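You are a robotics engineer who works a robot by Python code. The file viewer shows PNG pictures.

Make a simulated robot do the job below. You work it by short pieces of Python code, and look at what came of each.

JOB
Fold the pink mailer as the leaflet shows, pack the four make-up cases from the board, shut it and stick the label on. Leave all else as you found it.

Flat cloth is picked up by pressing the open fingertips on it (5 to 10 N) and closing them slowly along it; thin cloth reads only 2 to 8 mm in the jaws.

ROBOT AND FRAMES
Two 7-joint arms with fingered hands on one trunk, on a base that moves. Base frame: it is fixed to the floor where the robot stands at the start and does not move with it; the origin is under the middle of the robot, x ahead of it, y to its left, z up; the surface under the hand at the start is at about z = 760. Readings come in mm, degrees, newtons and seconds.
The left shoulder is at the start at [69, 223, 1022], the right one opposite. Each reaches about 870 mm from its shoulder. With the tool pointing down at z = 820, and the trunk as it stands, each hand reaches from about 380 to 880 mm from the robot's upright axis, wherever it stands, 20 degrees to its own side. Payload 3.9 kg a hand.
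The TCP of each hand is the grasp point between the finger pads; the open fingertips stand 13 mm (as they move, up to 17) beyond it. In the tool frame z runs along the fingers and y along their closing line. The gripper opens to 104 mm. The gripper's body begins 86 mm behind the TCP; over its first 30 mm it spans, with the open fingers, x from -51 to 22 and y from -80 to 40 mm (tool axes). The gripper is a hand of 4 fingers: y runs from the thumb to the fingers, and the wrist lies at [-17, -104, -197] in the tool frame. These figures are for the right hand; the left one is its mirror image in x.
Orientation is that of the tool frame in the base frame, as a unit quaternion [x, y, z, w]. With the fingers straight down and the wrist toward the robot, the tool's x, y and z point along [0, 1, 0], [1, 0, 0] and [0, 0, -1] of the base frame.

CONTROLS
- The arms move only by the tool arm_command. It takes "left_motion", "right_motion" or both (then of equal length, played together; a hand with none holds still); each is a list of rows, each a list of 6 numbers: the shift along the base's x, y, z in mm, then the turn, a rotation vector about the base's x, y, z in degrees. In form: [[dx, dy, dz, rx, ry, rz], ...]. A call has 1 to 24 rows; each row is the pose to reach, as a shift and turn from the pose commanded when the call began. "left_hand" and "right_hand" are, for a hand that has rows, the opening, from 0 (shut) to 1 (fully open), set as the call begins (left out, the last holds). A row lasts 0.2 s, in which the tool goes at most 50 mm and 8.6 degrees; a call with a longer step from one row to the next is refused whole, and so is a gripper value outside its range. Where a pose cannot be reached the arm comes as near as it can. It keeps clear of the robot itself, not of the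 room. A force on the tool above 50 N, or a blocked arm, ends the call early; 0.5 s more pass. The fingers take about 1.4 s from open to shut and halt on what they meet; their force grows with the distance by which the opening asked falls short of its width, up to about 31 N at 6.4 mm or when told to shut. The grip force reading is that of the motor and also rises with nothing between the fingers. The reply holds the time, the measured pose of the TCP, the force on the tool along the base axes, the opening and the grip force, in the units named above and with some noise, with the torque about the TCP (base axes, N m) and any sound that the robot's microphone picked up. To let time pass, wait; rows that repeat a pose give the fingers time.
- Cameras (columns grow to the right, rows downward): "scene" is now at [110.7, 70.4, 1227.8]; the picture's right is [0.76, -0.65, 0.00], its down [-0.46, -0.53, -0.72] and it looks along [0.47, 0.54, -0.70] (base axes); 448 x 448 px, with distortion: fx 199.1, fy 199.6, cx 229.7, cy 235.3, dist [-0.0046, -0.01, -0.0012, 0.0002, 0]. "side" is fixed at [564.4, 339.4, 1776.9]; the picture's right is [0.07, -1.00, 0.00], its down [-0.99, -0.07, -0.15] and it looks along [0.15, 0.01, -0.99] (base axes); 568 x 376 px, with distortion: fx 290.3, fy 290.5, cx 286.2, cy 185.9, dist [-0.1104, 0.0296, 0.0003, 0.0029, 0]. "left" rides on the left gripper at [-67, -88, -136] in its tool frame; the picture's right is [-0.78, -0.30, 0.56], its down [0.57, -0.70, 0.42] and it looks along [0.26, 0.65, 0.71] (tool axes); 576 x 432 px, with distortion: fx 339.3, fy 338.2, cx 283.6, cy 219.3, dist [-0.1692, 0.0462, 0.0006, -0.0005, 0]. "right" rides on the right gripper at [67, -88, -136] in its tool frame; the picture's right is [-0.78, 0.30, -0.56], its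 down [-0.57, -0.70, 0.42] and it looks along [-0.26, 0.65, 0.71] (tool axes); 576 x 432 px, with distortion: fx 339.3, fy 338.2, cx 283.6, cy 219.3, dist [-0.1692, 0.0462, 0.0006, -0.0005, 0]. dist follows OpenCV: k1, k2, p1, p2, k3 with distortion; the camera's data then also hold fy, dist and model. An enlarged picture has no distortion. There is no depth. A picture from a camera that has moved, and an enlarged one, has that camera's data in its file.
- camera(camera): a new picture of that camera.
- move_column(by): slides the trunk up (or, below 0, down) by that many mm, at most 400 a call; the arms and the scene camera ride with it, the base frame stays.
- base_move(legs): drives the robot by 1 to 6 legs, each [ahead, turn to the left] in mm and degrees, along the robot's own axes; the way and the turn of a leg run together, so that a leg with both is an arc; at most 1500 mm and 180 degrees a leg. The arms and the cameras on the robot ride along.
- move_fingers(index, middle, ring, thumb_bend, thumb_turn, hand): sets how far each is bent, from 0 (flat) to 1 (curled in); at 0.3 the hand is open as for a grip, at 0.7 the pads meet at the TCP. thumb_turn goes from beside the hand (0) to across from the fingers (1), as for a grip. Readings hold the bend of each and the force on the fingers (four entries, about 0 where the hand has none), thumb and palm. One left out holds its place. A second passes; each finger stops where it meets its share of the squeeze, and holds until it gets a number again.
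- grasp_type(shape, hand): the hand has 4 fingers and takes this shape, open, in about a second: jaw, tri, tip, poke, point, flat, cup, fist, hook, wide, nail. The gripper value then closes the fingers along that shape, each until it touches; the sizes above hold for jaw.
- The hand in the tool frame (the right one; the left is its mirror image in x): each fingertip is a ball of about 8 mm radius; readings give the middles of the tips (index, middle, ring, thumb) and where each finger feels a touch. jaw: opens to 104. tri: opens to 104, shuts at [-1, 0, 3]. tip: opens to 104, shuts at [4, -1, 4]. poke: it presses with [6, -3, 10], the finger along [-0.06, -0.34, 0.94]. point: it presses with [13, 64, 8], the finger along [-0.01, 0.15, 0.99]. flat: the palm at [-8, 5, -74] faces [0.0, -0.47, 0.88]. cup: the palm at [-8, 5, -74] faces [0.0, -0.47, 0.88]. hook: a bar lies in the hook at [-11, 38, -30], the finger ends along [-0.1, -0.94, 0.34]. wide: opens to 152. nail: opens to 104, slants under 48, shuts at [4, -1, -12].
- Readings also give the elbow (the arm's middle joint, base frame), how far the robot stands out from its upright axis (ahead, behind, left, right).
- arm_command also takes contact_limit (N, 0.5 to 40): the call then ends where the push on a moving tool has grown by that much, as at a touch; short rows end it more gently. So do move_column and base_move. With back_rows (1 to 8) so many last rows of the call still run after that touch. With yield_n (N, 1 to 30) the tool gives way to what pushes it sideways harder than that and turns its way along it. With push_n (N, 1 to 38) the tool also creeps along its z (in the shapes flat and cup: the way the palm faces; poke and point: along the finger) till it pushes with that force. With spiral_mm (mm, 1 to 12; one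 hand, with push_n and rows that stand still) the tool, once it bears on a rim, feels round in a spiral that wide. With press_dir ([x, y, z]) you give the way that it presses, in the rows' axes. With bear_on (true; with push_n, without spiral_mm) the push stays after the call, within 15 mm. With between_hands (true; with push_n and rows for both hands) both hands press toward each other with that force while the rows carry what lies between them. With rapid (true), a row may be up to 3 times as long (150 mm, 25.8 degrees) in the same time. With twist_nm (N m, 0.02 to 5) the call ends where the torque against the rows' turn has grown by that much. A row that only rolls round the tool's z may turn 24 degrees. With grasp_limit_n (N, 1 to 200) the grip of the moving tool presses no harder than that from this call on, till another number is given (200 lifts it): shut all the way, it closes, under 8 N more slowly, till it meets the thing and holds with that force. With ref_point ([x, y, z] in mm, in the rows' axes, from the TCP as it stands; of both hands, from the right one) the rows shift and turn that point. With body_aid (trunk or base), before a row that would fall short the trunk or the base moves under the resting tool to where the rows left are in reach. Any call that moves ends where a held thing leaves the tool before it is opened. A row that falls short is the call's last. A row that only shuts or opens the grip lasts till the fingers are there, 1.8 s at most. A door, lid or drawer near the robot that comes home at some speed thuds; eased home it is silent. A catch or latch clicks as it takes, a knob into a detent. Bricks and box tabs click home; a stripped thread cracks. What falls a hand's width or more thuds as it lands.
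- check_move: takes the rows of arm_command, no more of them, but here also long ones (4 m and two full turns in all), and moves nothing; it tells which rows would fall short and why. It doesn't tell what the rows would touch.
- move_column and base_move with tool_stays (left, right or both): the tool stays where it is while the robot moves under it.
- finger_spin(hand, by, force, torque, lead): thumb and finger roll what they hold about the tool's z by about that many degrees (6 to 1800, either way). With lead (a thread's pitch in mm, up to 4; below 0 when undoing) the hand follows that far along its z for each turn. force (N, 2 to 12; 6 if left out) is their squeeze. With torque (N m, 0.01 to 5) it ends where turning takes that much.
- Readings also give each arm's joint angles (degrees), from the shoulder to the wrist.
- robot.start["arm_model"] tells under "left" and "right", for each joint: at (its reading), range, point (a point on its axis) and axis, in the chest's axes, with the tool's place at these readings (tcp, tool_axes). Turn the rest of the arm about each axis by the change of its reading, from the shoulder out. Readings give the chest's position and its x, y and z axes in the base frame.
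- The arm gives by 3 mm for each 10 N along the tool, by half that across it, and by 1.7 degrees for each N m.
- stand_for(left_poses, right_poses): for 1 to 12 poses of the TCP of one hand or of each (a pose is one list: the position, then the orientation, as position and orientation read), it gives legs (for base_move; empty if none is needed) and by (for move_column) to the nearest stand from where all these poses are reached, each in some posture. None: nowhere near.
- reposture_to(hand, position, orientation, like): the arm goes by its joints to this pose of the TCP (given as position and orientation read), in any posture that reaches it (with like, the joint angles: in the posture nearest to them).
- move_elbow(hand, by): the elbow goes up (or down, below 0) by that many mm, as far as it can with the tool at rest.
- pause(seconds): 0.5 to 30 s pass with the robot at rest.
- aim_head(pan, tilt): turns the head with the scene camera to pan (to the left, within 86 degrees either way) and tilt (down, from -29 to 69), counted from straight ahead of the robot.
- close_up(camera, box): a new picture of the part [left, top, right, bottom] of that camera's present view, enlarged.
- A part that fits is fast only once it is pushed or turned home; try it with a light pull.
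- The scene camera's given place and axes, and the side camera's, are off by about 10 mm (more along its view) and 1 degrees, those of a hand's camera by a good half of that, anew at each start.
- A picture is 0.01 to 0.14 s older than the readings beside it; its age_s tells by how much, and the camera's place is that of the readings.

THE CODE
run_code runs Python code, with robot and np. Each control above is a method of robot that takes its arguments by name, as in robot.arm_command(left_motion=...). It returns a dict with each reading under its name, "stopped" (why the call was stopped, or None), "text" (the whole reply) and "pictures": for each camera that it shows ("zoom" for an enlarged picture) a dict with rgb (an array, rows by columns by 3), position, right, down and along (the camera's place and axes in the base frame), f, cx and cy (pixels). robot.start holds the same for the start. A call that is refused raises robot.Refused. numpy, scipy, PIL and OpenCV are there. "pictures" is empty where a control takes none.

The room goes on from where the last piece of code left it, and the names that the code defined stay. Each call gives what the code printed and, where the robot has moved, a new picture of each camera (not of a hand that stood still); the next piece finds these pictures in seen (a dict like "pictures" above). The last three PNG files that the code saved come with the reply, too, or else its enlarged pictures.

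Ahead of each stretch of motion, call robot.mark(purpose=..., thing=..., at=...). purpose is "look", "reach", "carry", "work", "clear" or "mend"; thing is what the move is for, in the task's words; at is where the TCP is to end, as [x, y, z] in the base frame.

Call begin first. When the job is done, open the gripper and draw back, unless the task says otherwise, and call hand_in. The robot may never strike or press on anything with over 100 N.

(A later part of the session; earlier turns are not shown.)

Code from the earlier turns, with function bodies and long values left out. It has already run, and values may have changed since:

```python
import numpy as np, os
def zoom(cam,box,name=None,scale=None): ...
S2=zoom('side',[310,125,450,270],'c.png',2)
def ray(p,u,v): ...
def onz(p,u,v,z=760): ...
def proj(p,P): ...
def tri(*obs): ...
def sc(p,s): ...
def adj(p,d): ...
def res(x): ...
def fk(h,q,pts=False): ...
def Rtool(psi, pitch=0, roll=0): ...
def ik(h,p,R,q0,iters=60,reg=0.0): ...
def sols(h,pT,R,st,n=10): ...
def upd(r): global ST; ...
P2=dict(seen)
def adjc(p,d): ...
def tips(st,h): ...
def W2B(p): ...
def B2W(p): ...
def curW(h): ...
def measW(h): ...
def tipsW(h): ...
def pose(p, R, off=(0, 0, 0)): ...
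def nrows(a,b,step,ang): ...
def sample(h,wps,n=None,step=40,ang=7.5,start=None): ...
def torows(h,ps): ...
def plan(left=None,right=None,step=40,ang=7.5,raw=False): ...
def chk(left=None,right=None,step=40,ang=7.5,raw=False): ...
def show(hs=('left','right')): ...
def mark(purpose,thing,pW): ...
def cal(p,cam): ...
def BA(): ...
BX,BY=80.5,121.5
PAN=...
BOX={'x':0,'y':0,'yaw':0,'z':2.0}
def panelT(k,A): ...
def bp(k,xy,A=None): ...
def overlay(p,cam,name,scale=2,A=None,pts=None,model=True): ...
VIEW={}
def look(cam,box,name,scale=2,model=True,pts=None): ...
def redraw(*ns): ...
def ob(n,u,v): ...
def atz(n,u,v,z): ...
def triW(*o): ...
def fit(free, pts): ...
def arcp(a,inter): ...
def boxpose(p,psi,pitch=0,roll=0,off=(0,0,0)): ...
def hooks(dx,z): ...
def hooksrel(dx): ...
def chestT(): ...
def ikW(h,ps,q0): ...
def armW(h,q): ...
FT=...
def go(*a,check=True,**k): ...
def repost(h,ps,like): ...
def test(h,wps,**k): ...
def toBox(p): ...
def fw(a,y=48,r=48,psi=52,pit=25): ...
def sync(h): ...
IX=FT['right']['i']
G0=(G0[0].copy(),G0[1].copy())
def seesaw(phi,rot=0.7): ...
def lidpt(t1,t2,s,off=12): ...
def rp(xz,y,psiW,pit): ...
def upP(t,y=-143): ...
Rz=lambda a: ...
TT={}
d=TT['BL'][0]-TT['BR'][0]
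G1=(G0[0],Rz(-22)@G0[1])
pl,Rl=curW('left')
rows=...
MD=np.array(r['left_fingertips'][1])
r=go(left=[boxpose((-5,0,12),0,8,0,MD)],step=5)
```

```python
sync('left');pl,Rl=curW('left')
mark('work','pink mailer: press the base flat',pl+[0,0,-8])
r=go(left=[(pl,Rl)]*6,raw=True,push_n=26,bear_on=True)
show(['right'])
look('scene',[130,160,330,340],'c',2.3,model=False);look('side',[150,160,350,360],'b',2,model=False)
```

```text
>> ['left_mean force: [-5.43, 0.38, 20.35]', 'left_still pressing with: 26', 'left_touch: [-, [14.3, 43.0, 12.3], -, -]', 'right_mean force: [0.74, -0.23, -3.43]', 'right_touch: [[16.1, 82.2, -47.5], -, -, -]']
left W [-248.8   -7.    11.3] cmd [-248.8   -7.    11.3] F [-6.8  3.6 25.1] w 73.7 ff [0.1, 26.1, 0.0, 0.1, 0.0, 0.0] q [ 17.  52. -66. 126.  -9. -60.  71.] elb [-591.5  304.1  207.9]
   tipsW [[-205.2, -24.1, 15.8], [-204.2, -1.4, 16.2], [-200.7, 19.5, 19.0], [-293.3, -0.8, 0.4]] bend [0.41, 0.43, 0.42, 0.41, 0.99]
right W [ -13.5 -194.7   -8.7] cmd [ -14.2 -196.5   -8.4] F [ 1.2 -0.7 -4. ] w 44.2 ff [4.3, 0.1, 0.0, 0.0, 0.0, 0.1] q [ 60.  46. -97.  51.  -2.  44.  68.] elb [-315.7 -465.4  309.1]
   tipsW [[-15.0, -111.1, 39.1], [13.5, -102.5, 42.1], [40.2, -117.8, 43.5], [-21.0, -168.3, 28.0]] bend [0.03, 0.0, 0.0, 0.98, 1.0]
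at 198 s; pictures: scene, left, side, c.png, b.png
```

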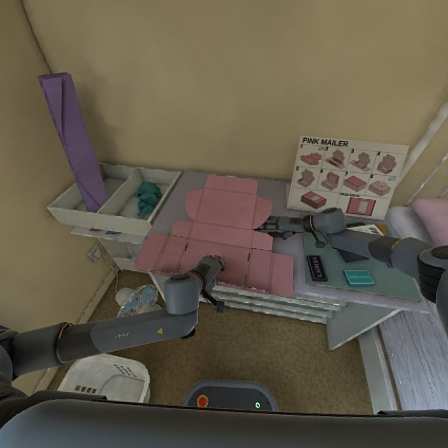

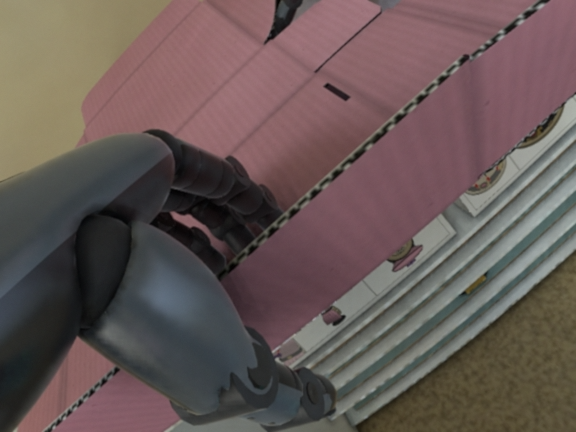

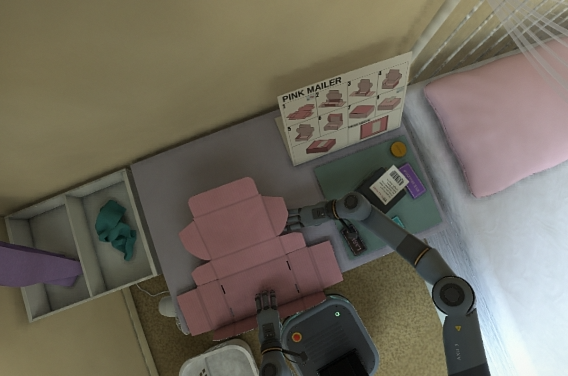

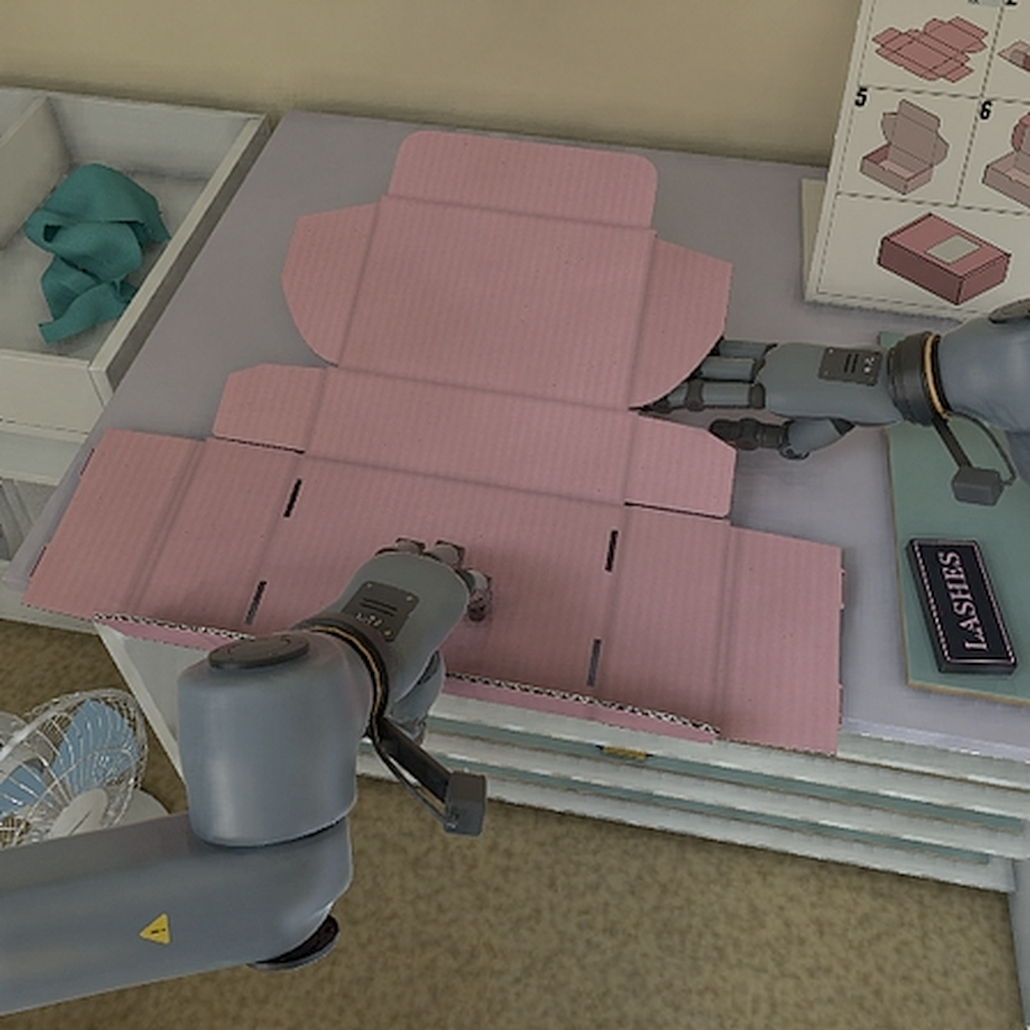

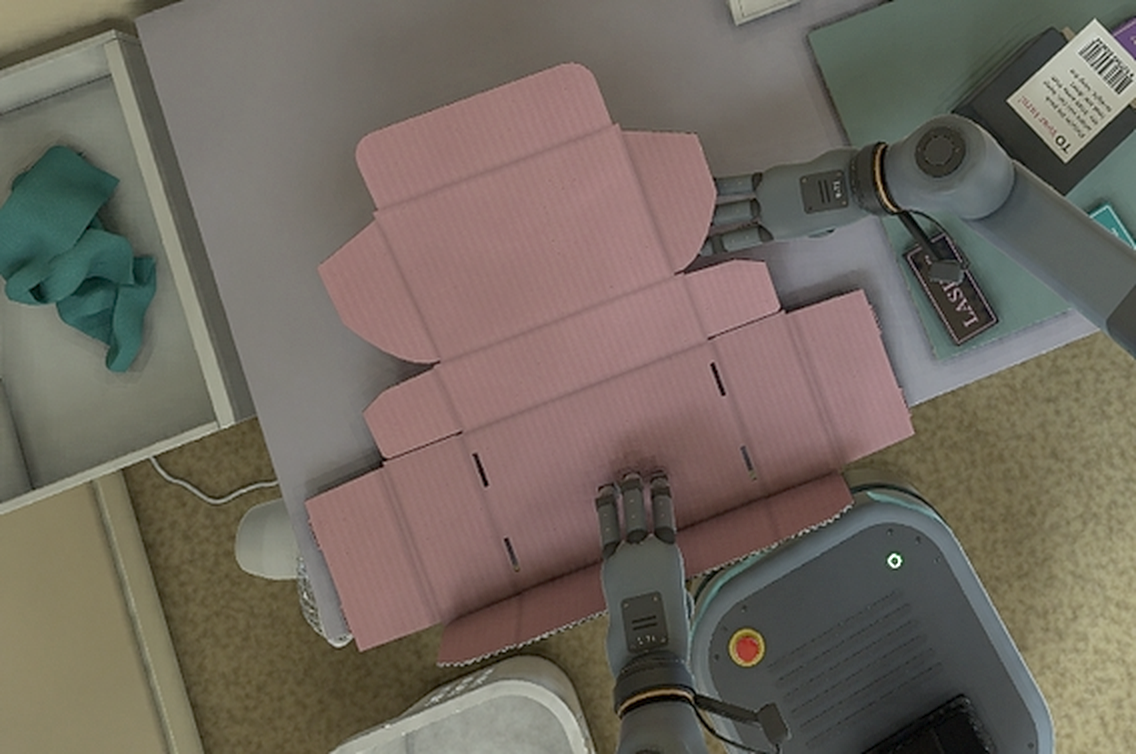

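```python
sync('left');pl,Rl=curW('left');pm=measW('left')[0]
Rl2=Rz(6)@Rl
rows=[(pl,Rl)]*2+sample('left',[(pl+[16,-2,6],Rl2)],n=6)
r=go(left=rows,raw=True,push_n=10,left_hand=1.0)
sync('left');pl,Rl=curW('left')
r=go(left=[(pl,Rl)]*7,raw=True,push_n=30,bear_on=True)
show(['right'])
look('scene',[130,160,330,340],'c',2.3,model=False);look('side',[150,160,350,360],'b',2,model=False)
```

```text
>> ['left_touch: [-, [12.5, 63.1, 13.8], -, [-4.1, -29.0, -59.8]]', 'right_touch: [[23.1, 94.4, -22.7], [-8.8, 95.3, -38.6], -, -]']
left W [-236.2   -8.1   14.6] cmd [-236.2   -8.1   14.6] F [-4.3  0.   6.1] w 93.8 ff [0.0, 6.2, 0.1, 0.0, 0.8, 0.1] q [ 19.  48. -64. 125.  -7. -67.  72.] elb [-575.5  289.9  198.2]
   tipsW [[-178.4, -22.1, 21.5], [-176.4, 1.0, 19.0], [-175.9, 25.2, 24.0], [-296.7, -6.0, 3.8]] bend [0.31, 0.3, 0.3, 0.36, 0.98]
>> ['left_mean force: [-6.63, 0.31, 18.18]', 'left_still pressing with: 30', 'left_touch: [-, [9.7, 64.4, 10.8], -, -]', 'right_mean force: [1.86, -0.14, -3.32]', 'right_touch: [-, [-7.1, 106.0, -21.5], -, -]']
left W [-230.8   -5.7    1.1] cmd [-230.8   -5.7    1.1] F [-8.6  4.8 25.4] w 93.6 ff [0.0, 25.8, 0.1, 0.0, 0.1, 0.1] q [ 17.  47. -65. 121. -13. -64.  75.] elb [-583.1  284.2  189.9]
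   tipsW [[-173.3, -19.1, 11.1], [-170.0, 4.7, 11.1], [-171.5, 28.3, 13.9], [-289.5, -4.5, -11.2]] bend [0.31, 0.29, 0.3, 0.36, 0.97]
right W [ -13.9 -196.3   -8.6] cmd [ -14.2 -196.5   -8.4] F [ 2.1 -1.1 -3.6] w 46.7 ff [0.1, 4.1, 0.1, 0.0, 0.0, 0.0] q [ 60.  46. -97.  51.  -2.  44.  68.] elb [-315.7 -465.4  309.1]
   tipsW [[-15.5, -110.5, 44.5], [13.0, -107.6, 36.9], [40.5, -119.9, 43.6], [-21.1, -170.0, 28.3]] bend [0.0, 0.03, 0.0, 0.98, 1.0]
at 210 s; pictures: scene, left, side, c.png, b.png
```

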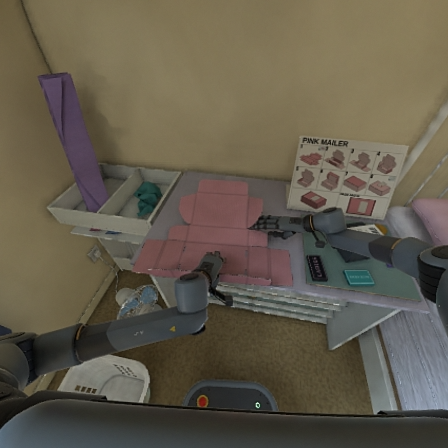

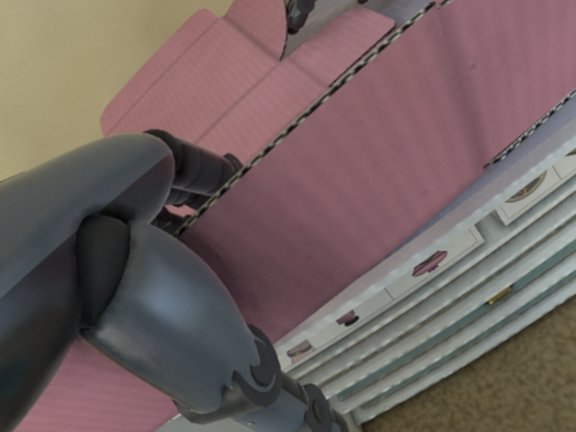

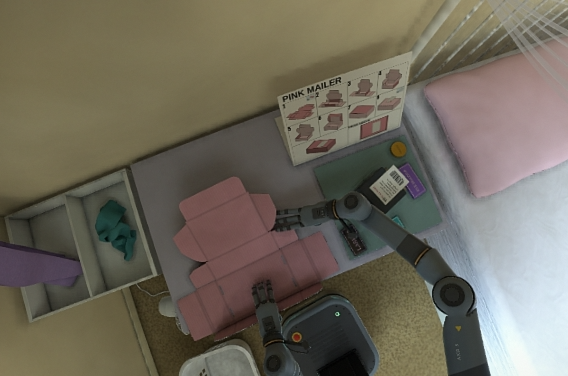

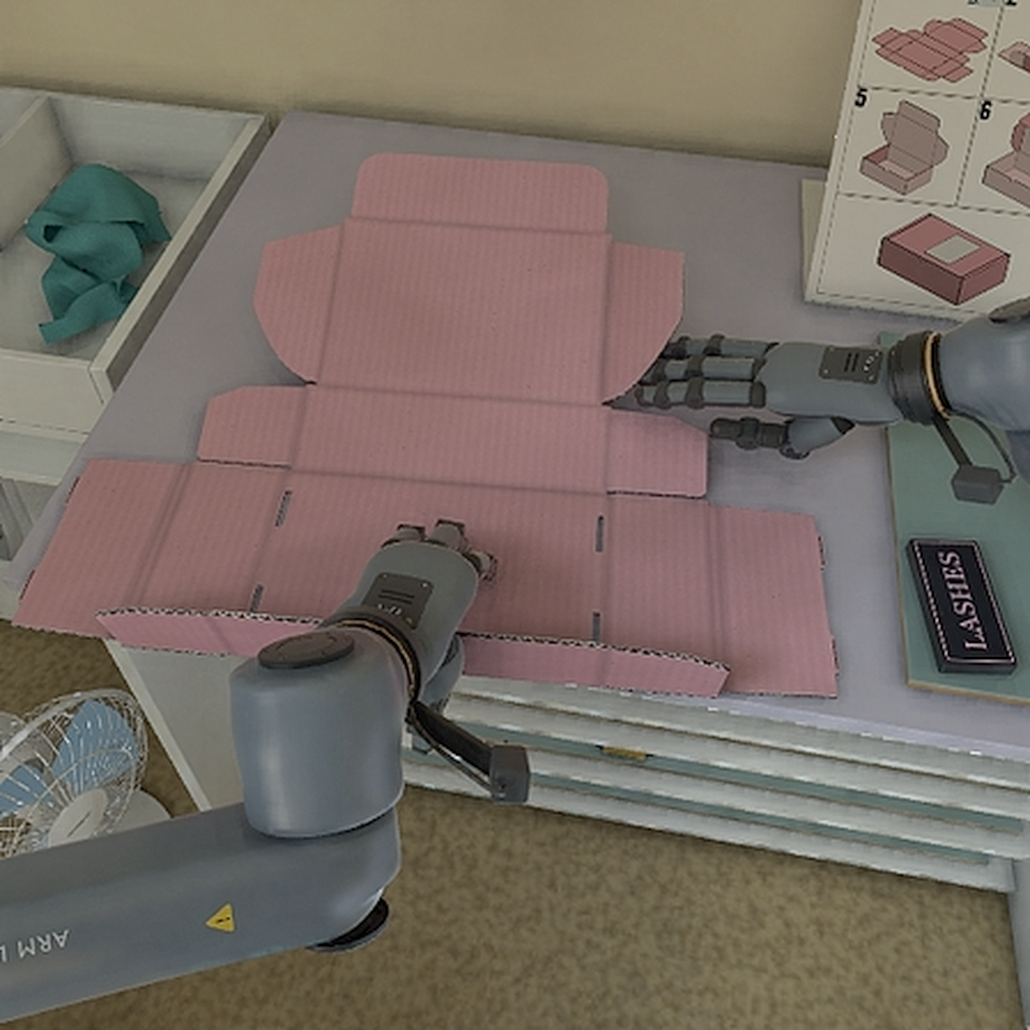

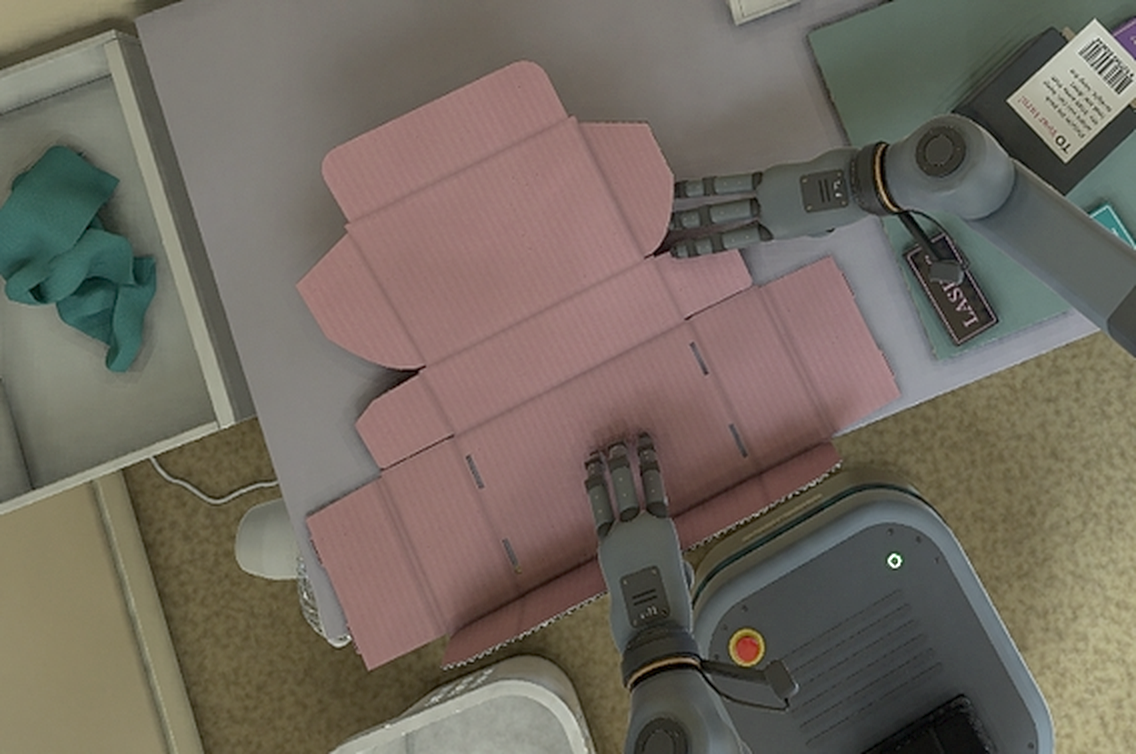

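```python
BOX.update(back=15,lid=5,x=-180,y=15,yaw=8)
fit(['x','y','yaw','back','lid','lfR','front'],[('c',608,493,'base',(BX,-BY)),('b',686,318,'base',(BX,-BY)),('c',292,467,'base',(BX,BY)),('b',454,436,'base',(BX,BY)),('c',837,695,'inR',(-73.5,-274)),('b',900,395,'inR',(-73.5,-274)),('c',13,625,'inL',(-73.5,274)),
('c',603,402,'lid',(154,-113)),('b',646,257,'lid',(154,-113)),('c',316,383,'lid',(154,113)),('b',424,368,'lid',(154,113)),('c',609,234,'lid',(308,-112)),('b',572,117,'lid',(308,-112)),('c',345,219,'lid',(308,112)),('b',348,222,'lid',(308,112)),('c',685,253,'lfR',(278,-176)),('b',649,123,'lfR',(278,-176)),('c',729,666,'efR',(-132,-195)),('c',97,615,'efL',(-132,195))])
print(toBox(tipsW('right')),toBox(tipsW('left')))
print('flap',toBox(bp('lfR',PAN['lfR'][2])),'ear',toBox(bp('ebR',PAN['ebR'][2])))
```

```text
{'x': -171.7, 'y': 19.3, 'yaw': 6.3, 'back': 21.1, 'lid': -1.6, 'lfR': 24.1, 'front': 82.9} res mm [0.4 0.8 2.4 1.5 1.6 1.1 2.2 1.  1.1 0.5 1.6 1.4 2.6 1.1 2.5 0.7 2.3 0.9 0.8]
[[ 141.  -146.2   44.5]
 [ 169.7 -146.4   36.9]
 [ 195.6 -161.6   43.6]
 [ 128.9 -204.7   28.3]] [[  -5.8  -38.    11.1]
 [   0.1  -14.7   11.1]
 [   1.2    8.9   13.9]
 [-119.7  -10.8  -11.2]]
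flap [[ 151.  -113.    29.1]
 [ 162.4 -137.6   44.9]
 [ 181.3 -155.9   60.2]
 [ 210.2 -170.5   77.4]
 [ 257.4 -170.5   94.1]
 [ 289.5 -113.    78.2]] ear [[  82.8 -120.     2.9]
 [  82.8 -190.     2.9]
 [  86.6 -195.     4.3]
 [ 128.5 -195.    20.5]
 [ 144.4 -174.    26.7]
 [ 144.4 -120.    26.7]]
at 210 s; pictures: none, as the robot has not moved
```

```python
MI=FT['right']['m'];sync('right')
p,R=curW('right');m0=toBox(p+R@MI);print(m0,np.hypot(m0[0]-BX,m0[2]-2),np.degrees(np.arctan2(m0[2]-2,m0[0]-BX)))
def mp(a,r,y,psiW,pit): return boxpose((BX+r*np.cos(np.radians(a)),y,2+r*np.sin(np.radians(a))),psiW-BOX['yaw'],pit,0,MI)
W1=[mp(29,101,-140,80,18),mp(36,106,-137,82,18),mp(44,110,-135,84,18),mp(52,112,-134,86,17)]
mark('work','pink mailer: raise the back wall and lid',W1[-1][0])
r=go(right=W1,step=9)
BOX.update(back=50)
print(toBox(tipsW('right')))
look('scene',[130,140,330,320],'c',2.3);look('side',[150,160,350,360],'b',2)
```

```text
[ 170.6 -143.1   43.5] 99.2049971998479 24.717674244309624
>> ['left_still pressing with: 30', 'left_touch: [-, [9.7, 64.6, 11.2], -, -]']
right W [ -24.1 -192.7   39.3] cmd [ -26.  -192.8   40.9] F [ 0.1 -0.  -0.7] w 46.7 ff [0.0, 0.0, 0.0, 0.0, 0.0, 0.0] q [ 66.  50. -99.  55.  -6.  50.  71.] elb [-306.1 -470.2  339.3]
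   tipsW [[-35.7, -107.4, 91.9], [-6.9, -98.2, 89.6], [20.9, -110.1, 91.1], [-34.4, -167.1, 76.0]] bend [0.0, 0.0, 0.0, 0.98, 1.0]
[[ 121.3 -140.8   91.9]
 [ 150.9 -134.9   89.6]
 [ 177.3 -149.8   91.1]
 [ 116.  -200.4   76. ]]
at 217 s; pictures: scene, right, side, c.png, b.png
```

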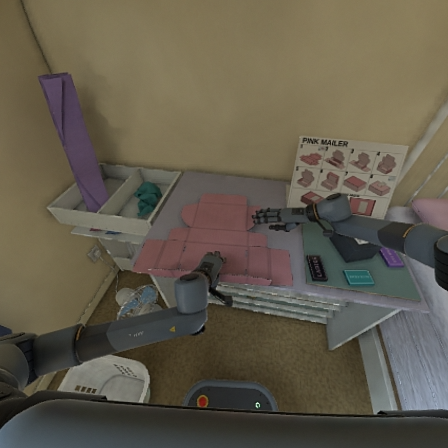

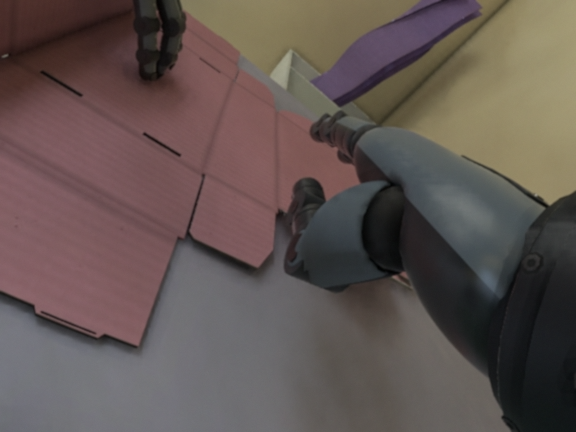

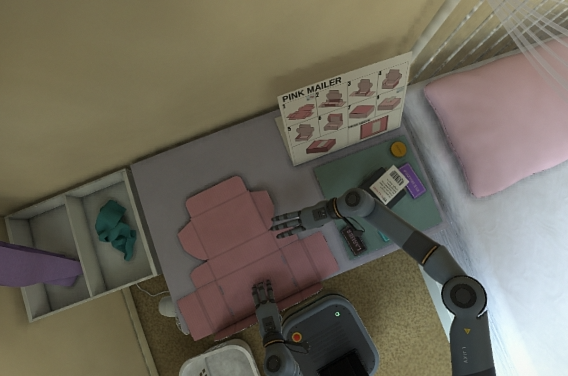

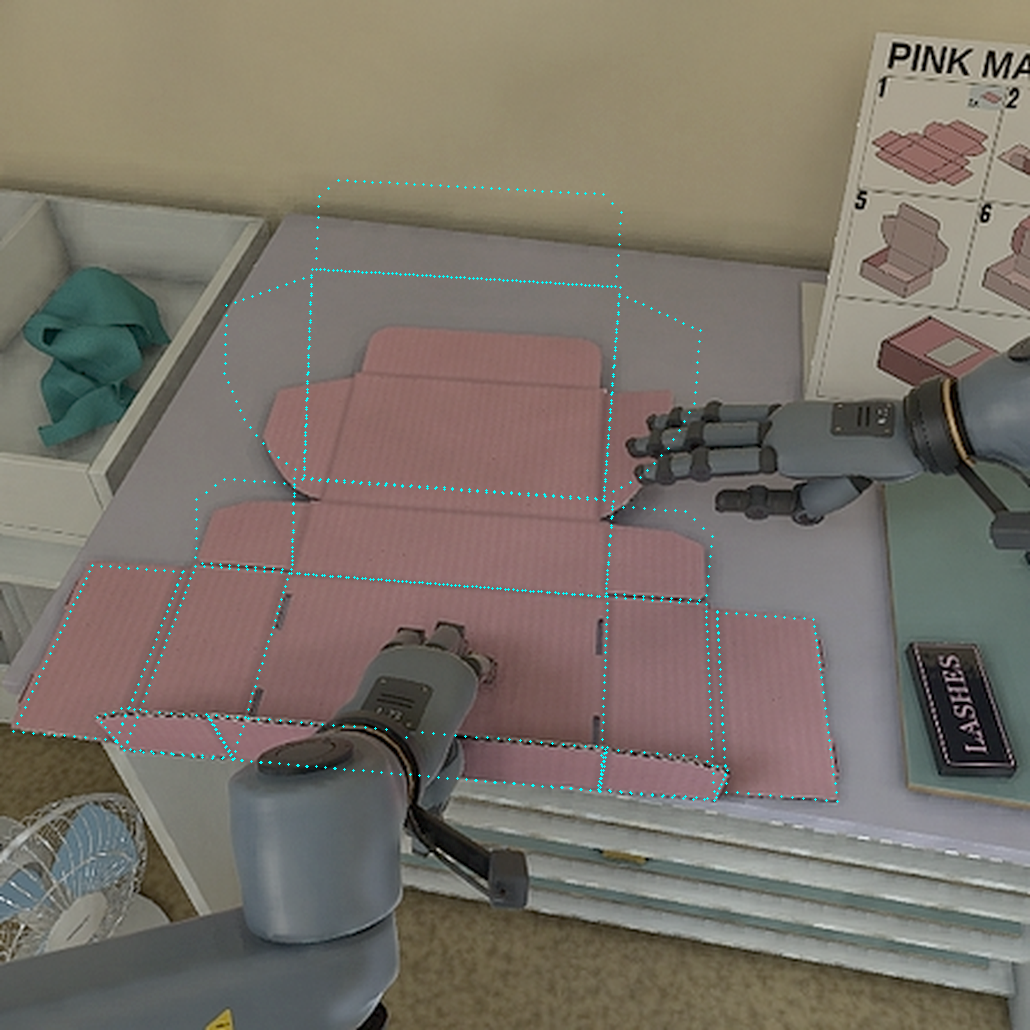

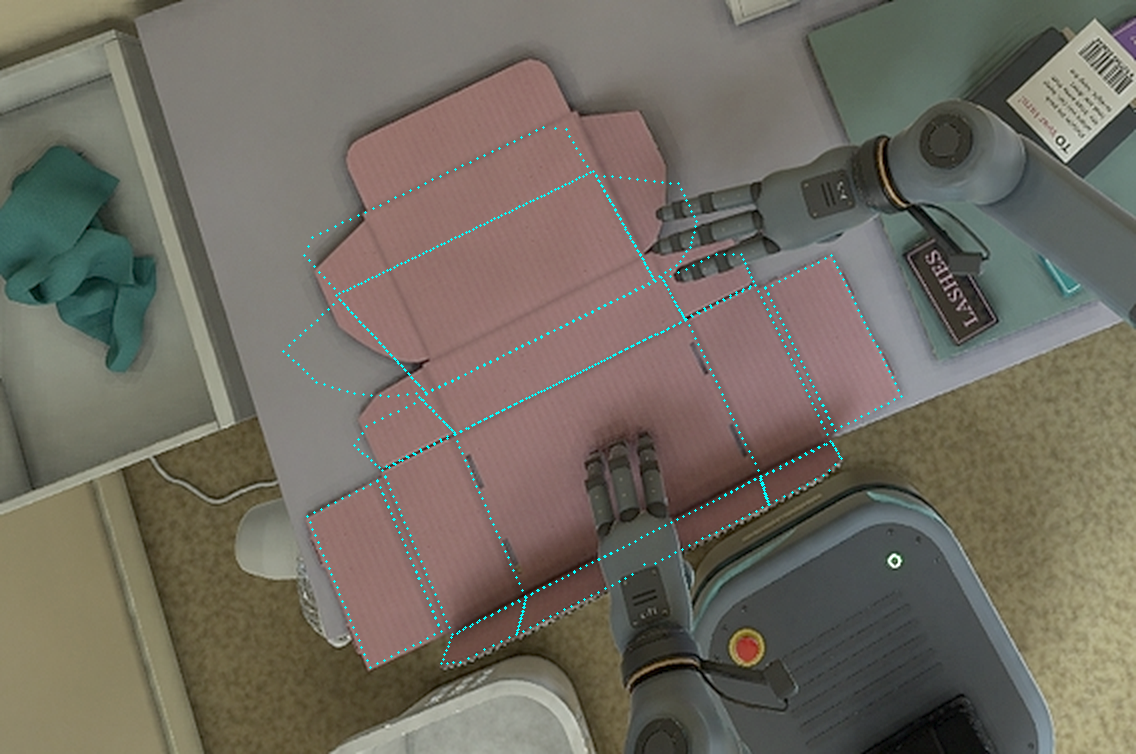

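```python
BOX.update(back=6,lid=0,lfR=12)
fit(['back','lid','lfR'],[('c',607,518,'lid',(154,-113)),('c',319,499,'lid',(154,113)),('b',428,361,'lid',(154,113)),('c',605,388,'lid',(308,-112)),('b',575,110,'lid',(308,-112)),('c',357,373,'lid',(308,112)),('b',367,210,'lid',(308,112)),('c',671,394,'lfR',(278,-176)),('b',639,112,'lfR',(278,-176))])
print(toBox(triW(('c',671,394),('b',639,112))[0]),toBox(triW(('c',605,388),('b',575,110))[0]))
print('flap',toBox(bp('lfR',PAN['lfR'][2])))
look('scene',[200,195,290,260],'c',2.3);look('right',[150,100,450,325],'a',2)
```

```text
{'back': 5.0, 'lid': -3.9, 'lfR': 27.6} res mm [5.6 0.7 1.7 1.5 0.9 0.7 2.9 2.9 2.7]
[ 275.6 -166.9   38.3] [ 308.1 -111.7   13.2]
flap [[ 155.7 -113.     8.4]
 [ 171.5 -136.9   21.3]
 [ 194.3 -154.7   31. ]
 [ 227.1 -168.8   39. ]
 [ 277.1 -168.8   40. ]
 [ 302.7 -113.    11.3]]
at 220 s; pictures: c.png, a.png
```

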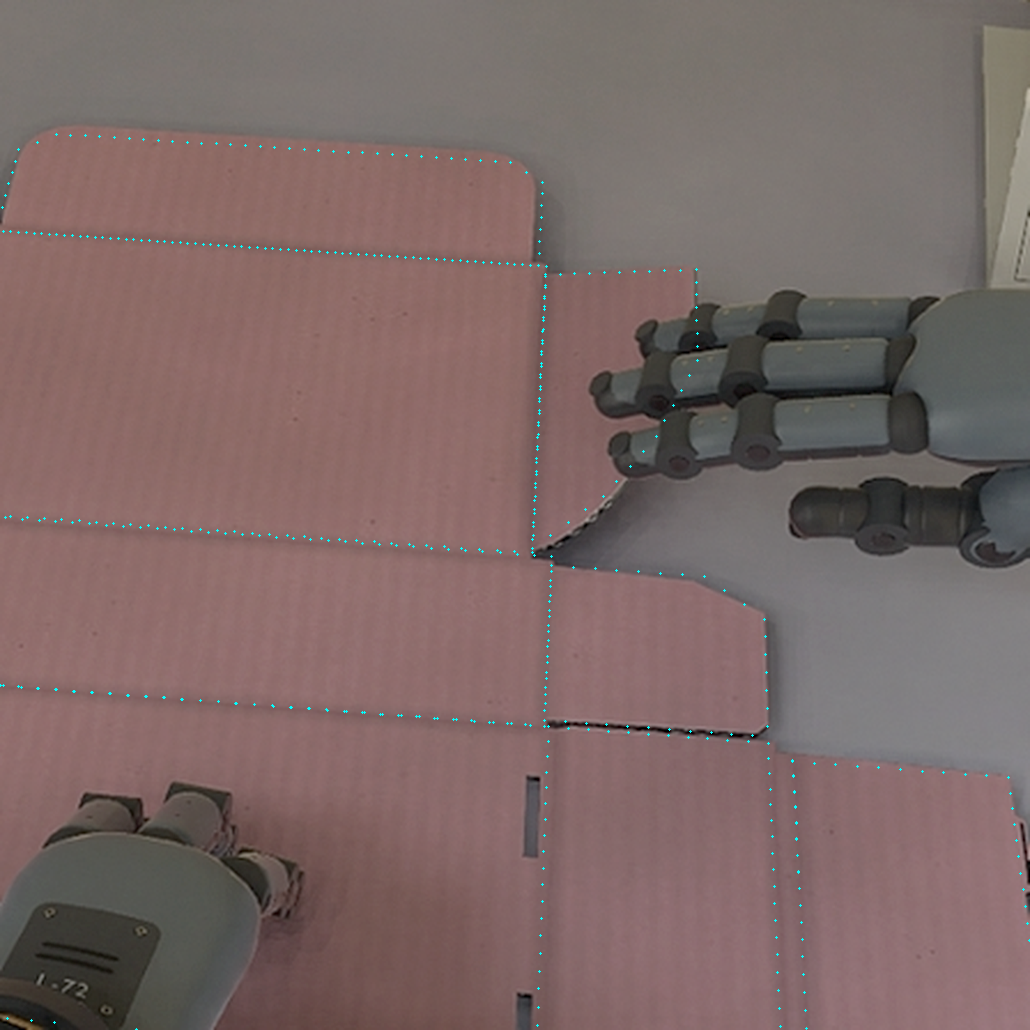

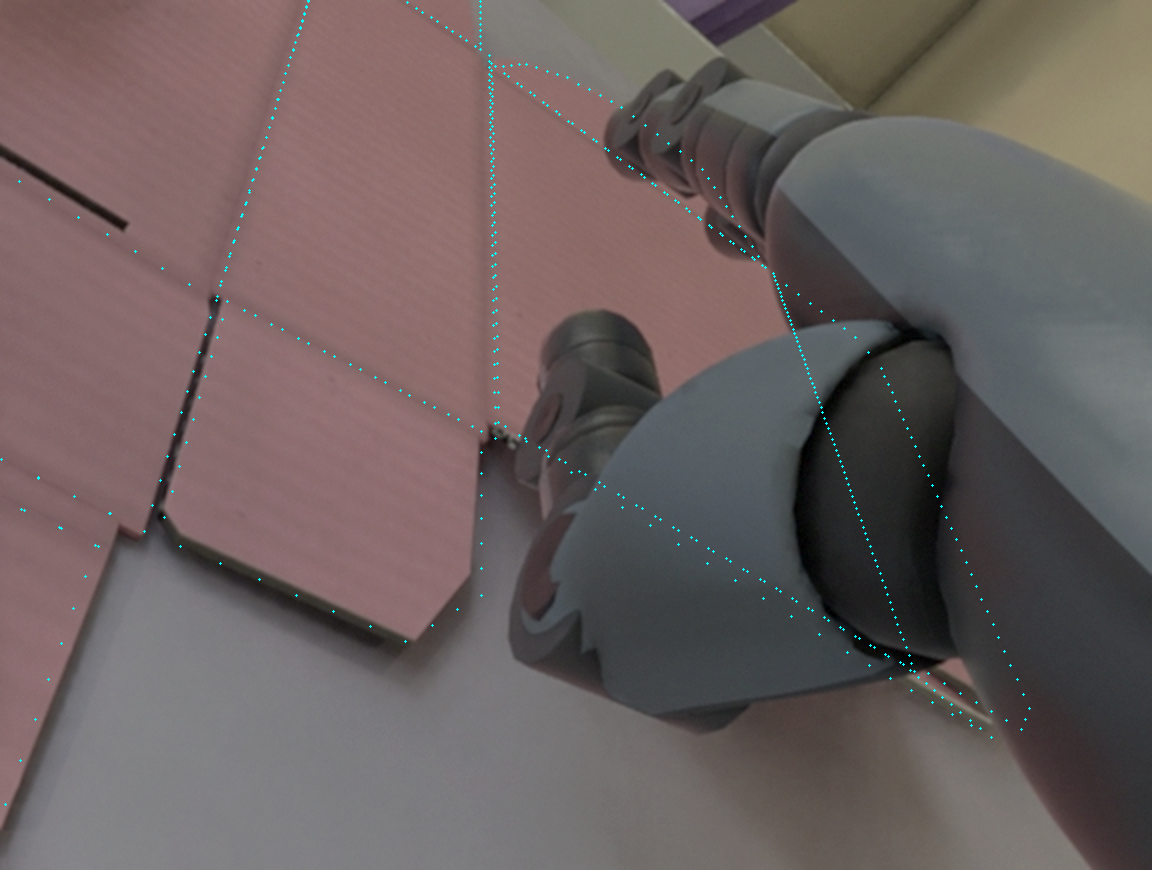

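```python
mark('mend','pink mailer: reach under the lid',curW('right')[0])
r=upd(robot.base_move(legs=[[0,18]],tool_stays='both'));print(r['stopped'],r['robot x, y, heading'],B2W(r['chest position']),[l for l in r['text'].split('\n') if 'press' in l or 'touch' in l])
show();sync('right')
look('scene',[170,150,370,330],'c',2.3);look('side',[150,160,350,360],'b',2)
```

```text
None [-41.2, 62.2, 50.4] [-687.3 -145.   390.8] ['left_still pressing with: 30', 'left_touch: [-, [9.2, 60.0, 11.8], -, -]']
left W [-227.6   -1.     2.2] cmd [-230.8   -5.7    1.1] F [-3.6 12.1 32.7] w 93.1 ff [0.1, 31.8, 0.1, 0.0, 0.2, 0.0] q [ 30.  29. -73. 108.  -8. -61.  65.] elb [-622.7  247.5  166.9]
   tipsW [[-170.0, -13.5, 12.8], [-171.9, 9.4, 10.5], [-169.0, 33.9, 15.9], [-286.2, -0.7, -10.7]] bend [0.31, 0.32, 0.3, 0.36, 0.97]
right W [ -23.2 -191.4   40.4] cmd [ -24.1 -192.7   39.3] F [ 0.6 -0.6  0.4] w 46.7 ff [0.0, 0.1, 0.1, 0.0, 0.0, 0.0] q [ 51.  81. -92.  77.   2.  44.  62.] elb [-280.  -481.7  374.2]
   tipsW [[-35.6, -106.1, 92.8], [-6.9, -96.7, 90.5], [21.1, -108.4, 92.0], [-33.7, -165.9, 77.0]] bend [0.0, 0.0, 0.0, 0.98, 1.0]
at 227 s; pictures: scene, left, side, c.png, b.png
```

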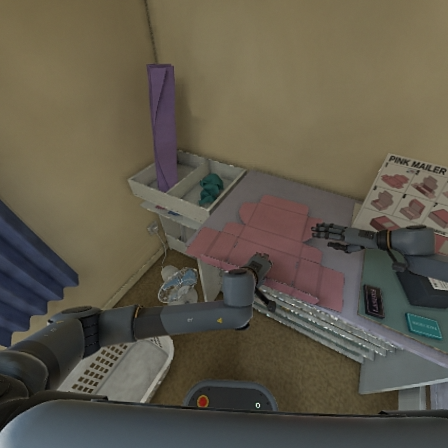

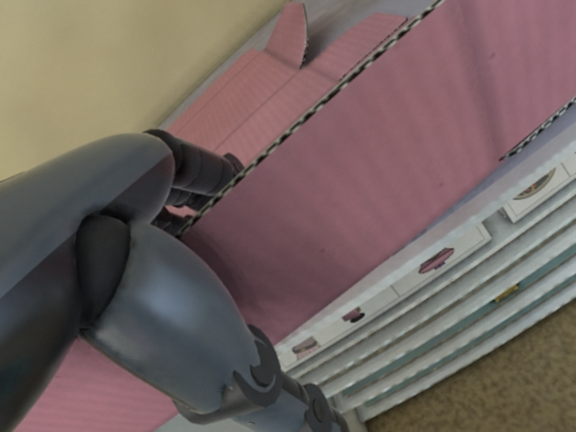

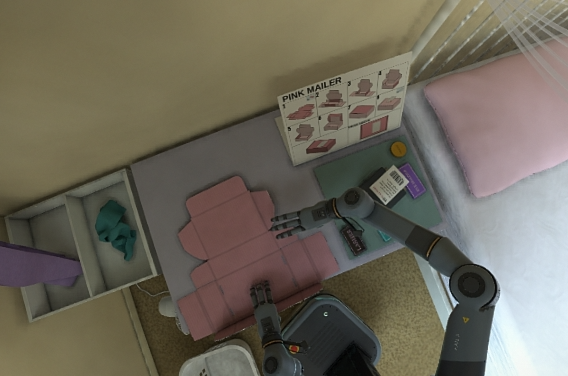

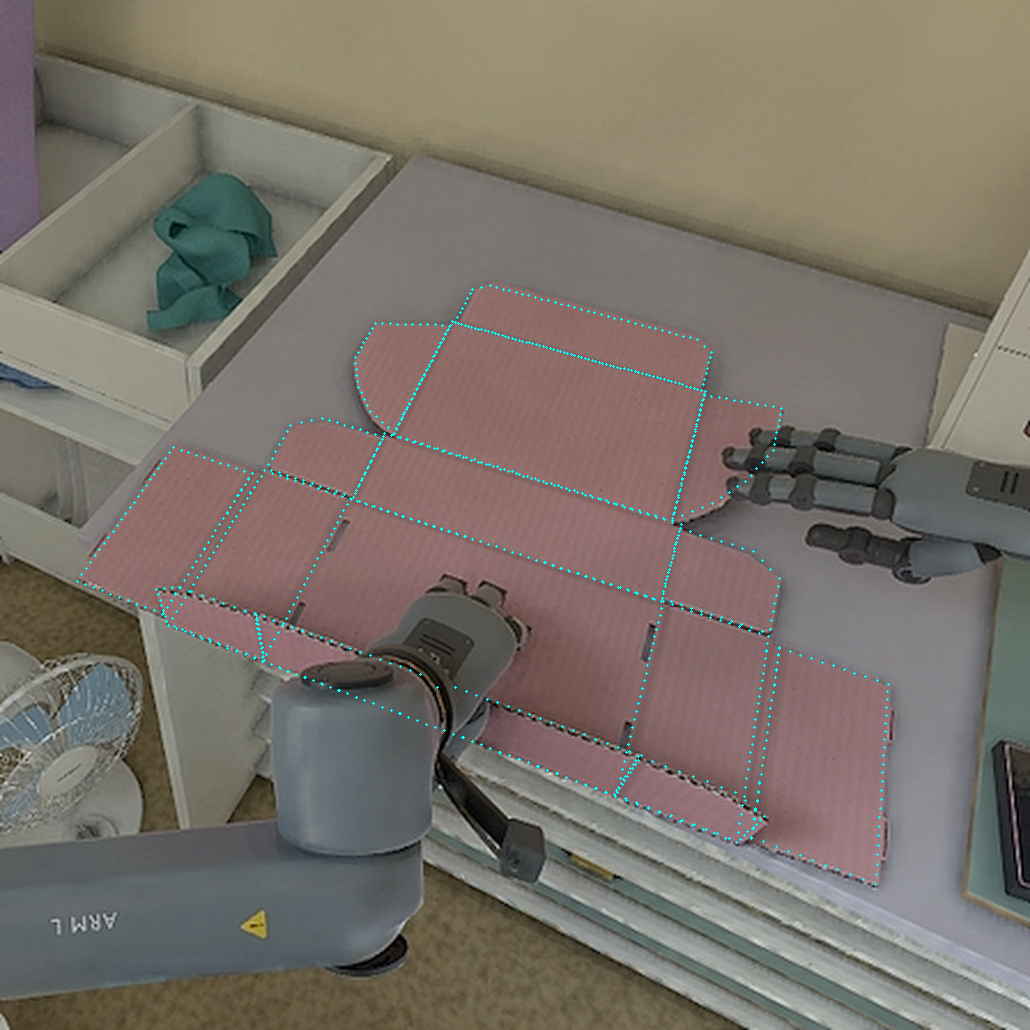

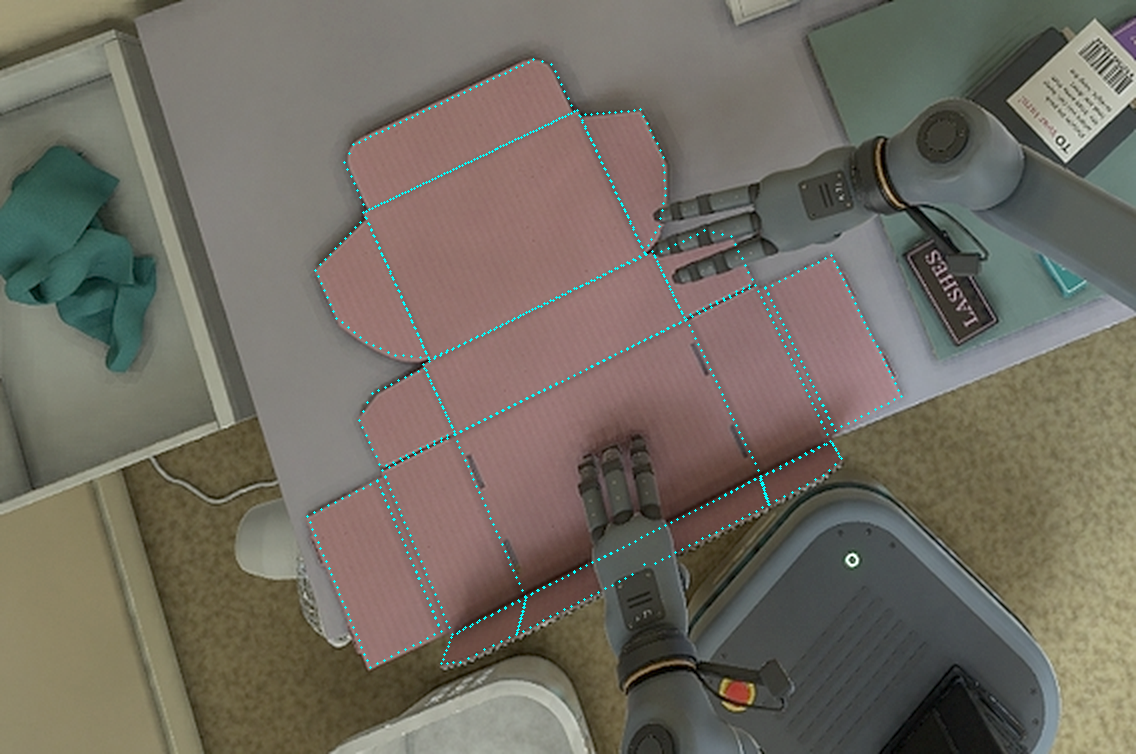

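```python
def bxp(p,psiW,pit,off,roll=0): return boxpose(p,psiW-BOX['yaw'],pit,roll,off)
Wi=[bxp((190,-185,80),82,8,MI),bxp((238,-205,40),78,-4,MI),bxp((240,-198,12),78,-4,MI),bxp((240,-130,11.5),78,-4,MI)]
Wj=[bxp((240,-105,11.5),78,-4,MI),bxp((240,-84,13),78,-4,MI)]
def ip(a,y=-82,r=132,off=14):
    t=np.radians(a);return bxp((BX+r*np.cos(t)+off*np.sin(t),y,2+r*np.sin(t)-off*np.cos(t)),np.interp(a,[15,45,70,90],[78,88,98,104]),np.interp(a,[14,32,60,90],[-4,20,18,8]),IX)
print(test('right',Wi+Wj+[ip(a) for a in range(16,91,6)]))
mark('reach','pink mailer: under the lid',Wj[-1][0])
r=go(right=Wi,step=22,quiet=True)
r=go(right=Wj,step=9)
print(toBox(tipsW('right')))
look('scene',[200,170,370,310],'c',2.3,model=False);look('right',None,'a',2,model=False)
```

```text
every row is in reach
>> ['left_still pressing with: 30', 'left_touch: [-, [8.5, 62.7, 12.6], -, -]', 'right_touch: [[17.9, 71.0, -58.5], -, -, -]']
>> ['left_still pressing with: 30', 'left_touch: [-, [8.9, 64.5, 12.7], -, -]', 'right_touch: [[19.0, 64.7, -60.2], -, -, -]']
right W [  43.1 -144.1    0.4] cmd [  43.  -140.8    1.5] F [ 2.1 -5.6  0.3] w 44.8 ff [5.2, 0.0, 0.0, 0.0, 0.0, 0.8] q [  68.   60. -108.   52.  -18.   40.   96.] elb [-227.1 -375.5  360.8]
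   tipsW [[49.2, -48.3, 16.0], [77.5, -42.1, 12.6], [103.5, -57.0, 17.3], [39.8, -106.0, 25.8]] bend [0.02, 0.0, 0.0, 0.98, 1.0]
[[ 212.1  -91.4   16. ]
 [ 241.   -88.3   12.6]
 [ 265.2 -106.    17.3]
 [ 196.4 -147.8   25.8]]
at 237 s; pictures: scene, right, side, c.png, a.png
```

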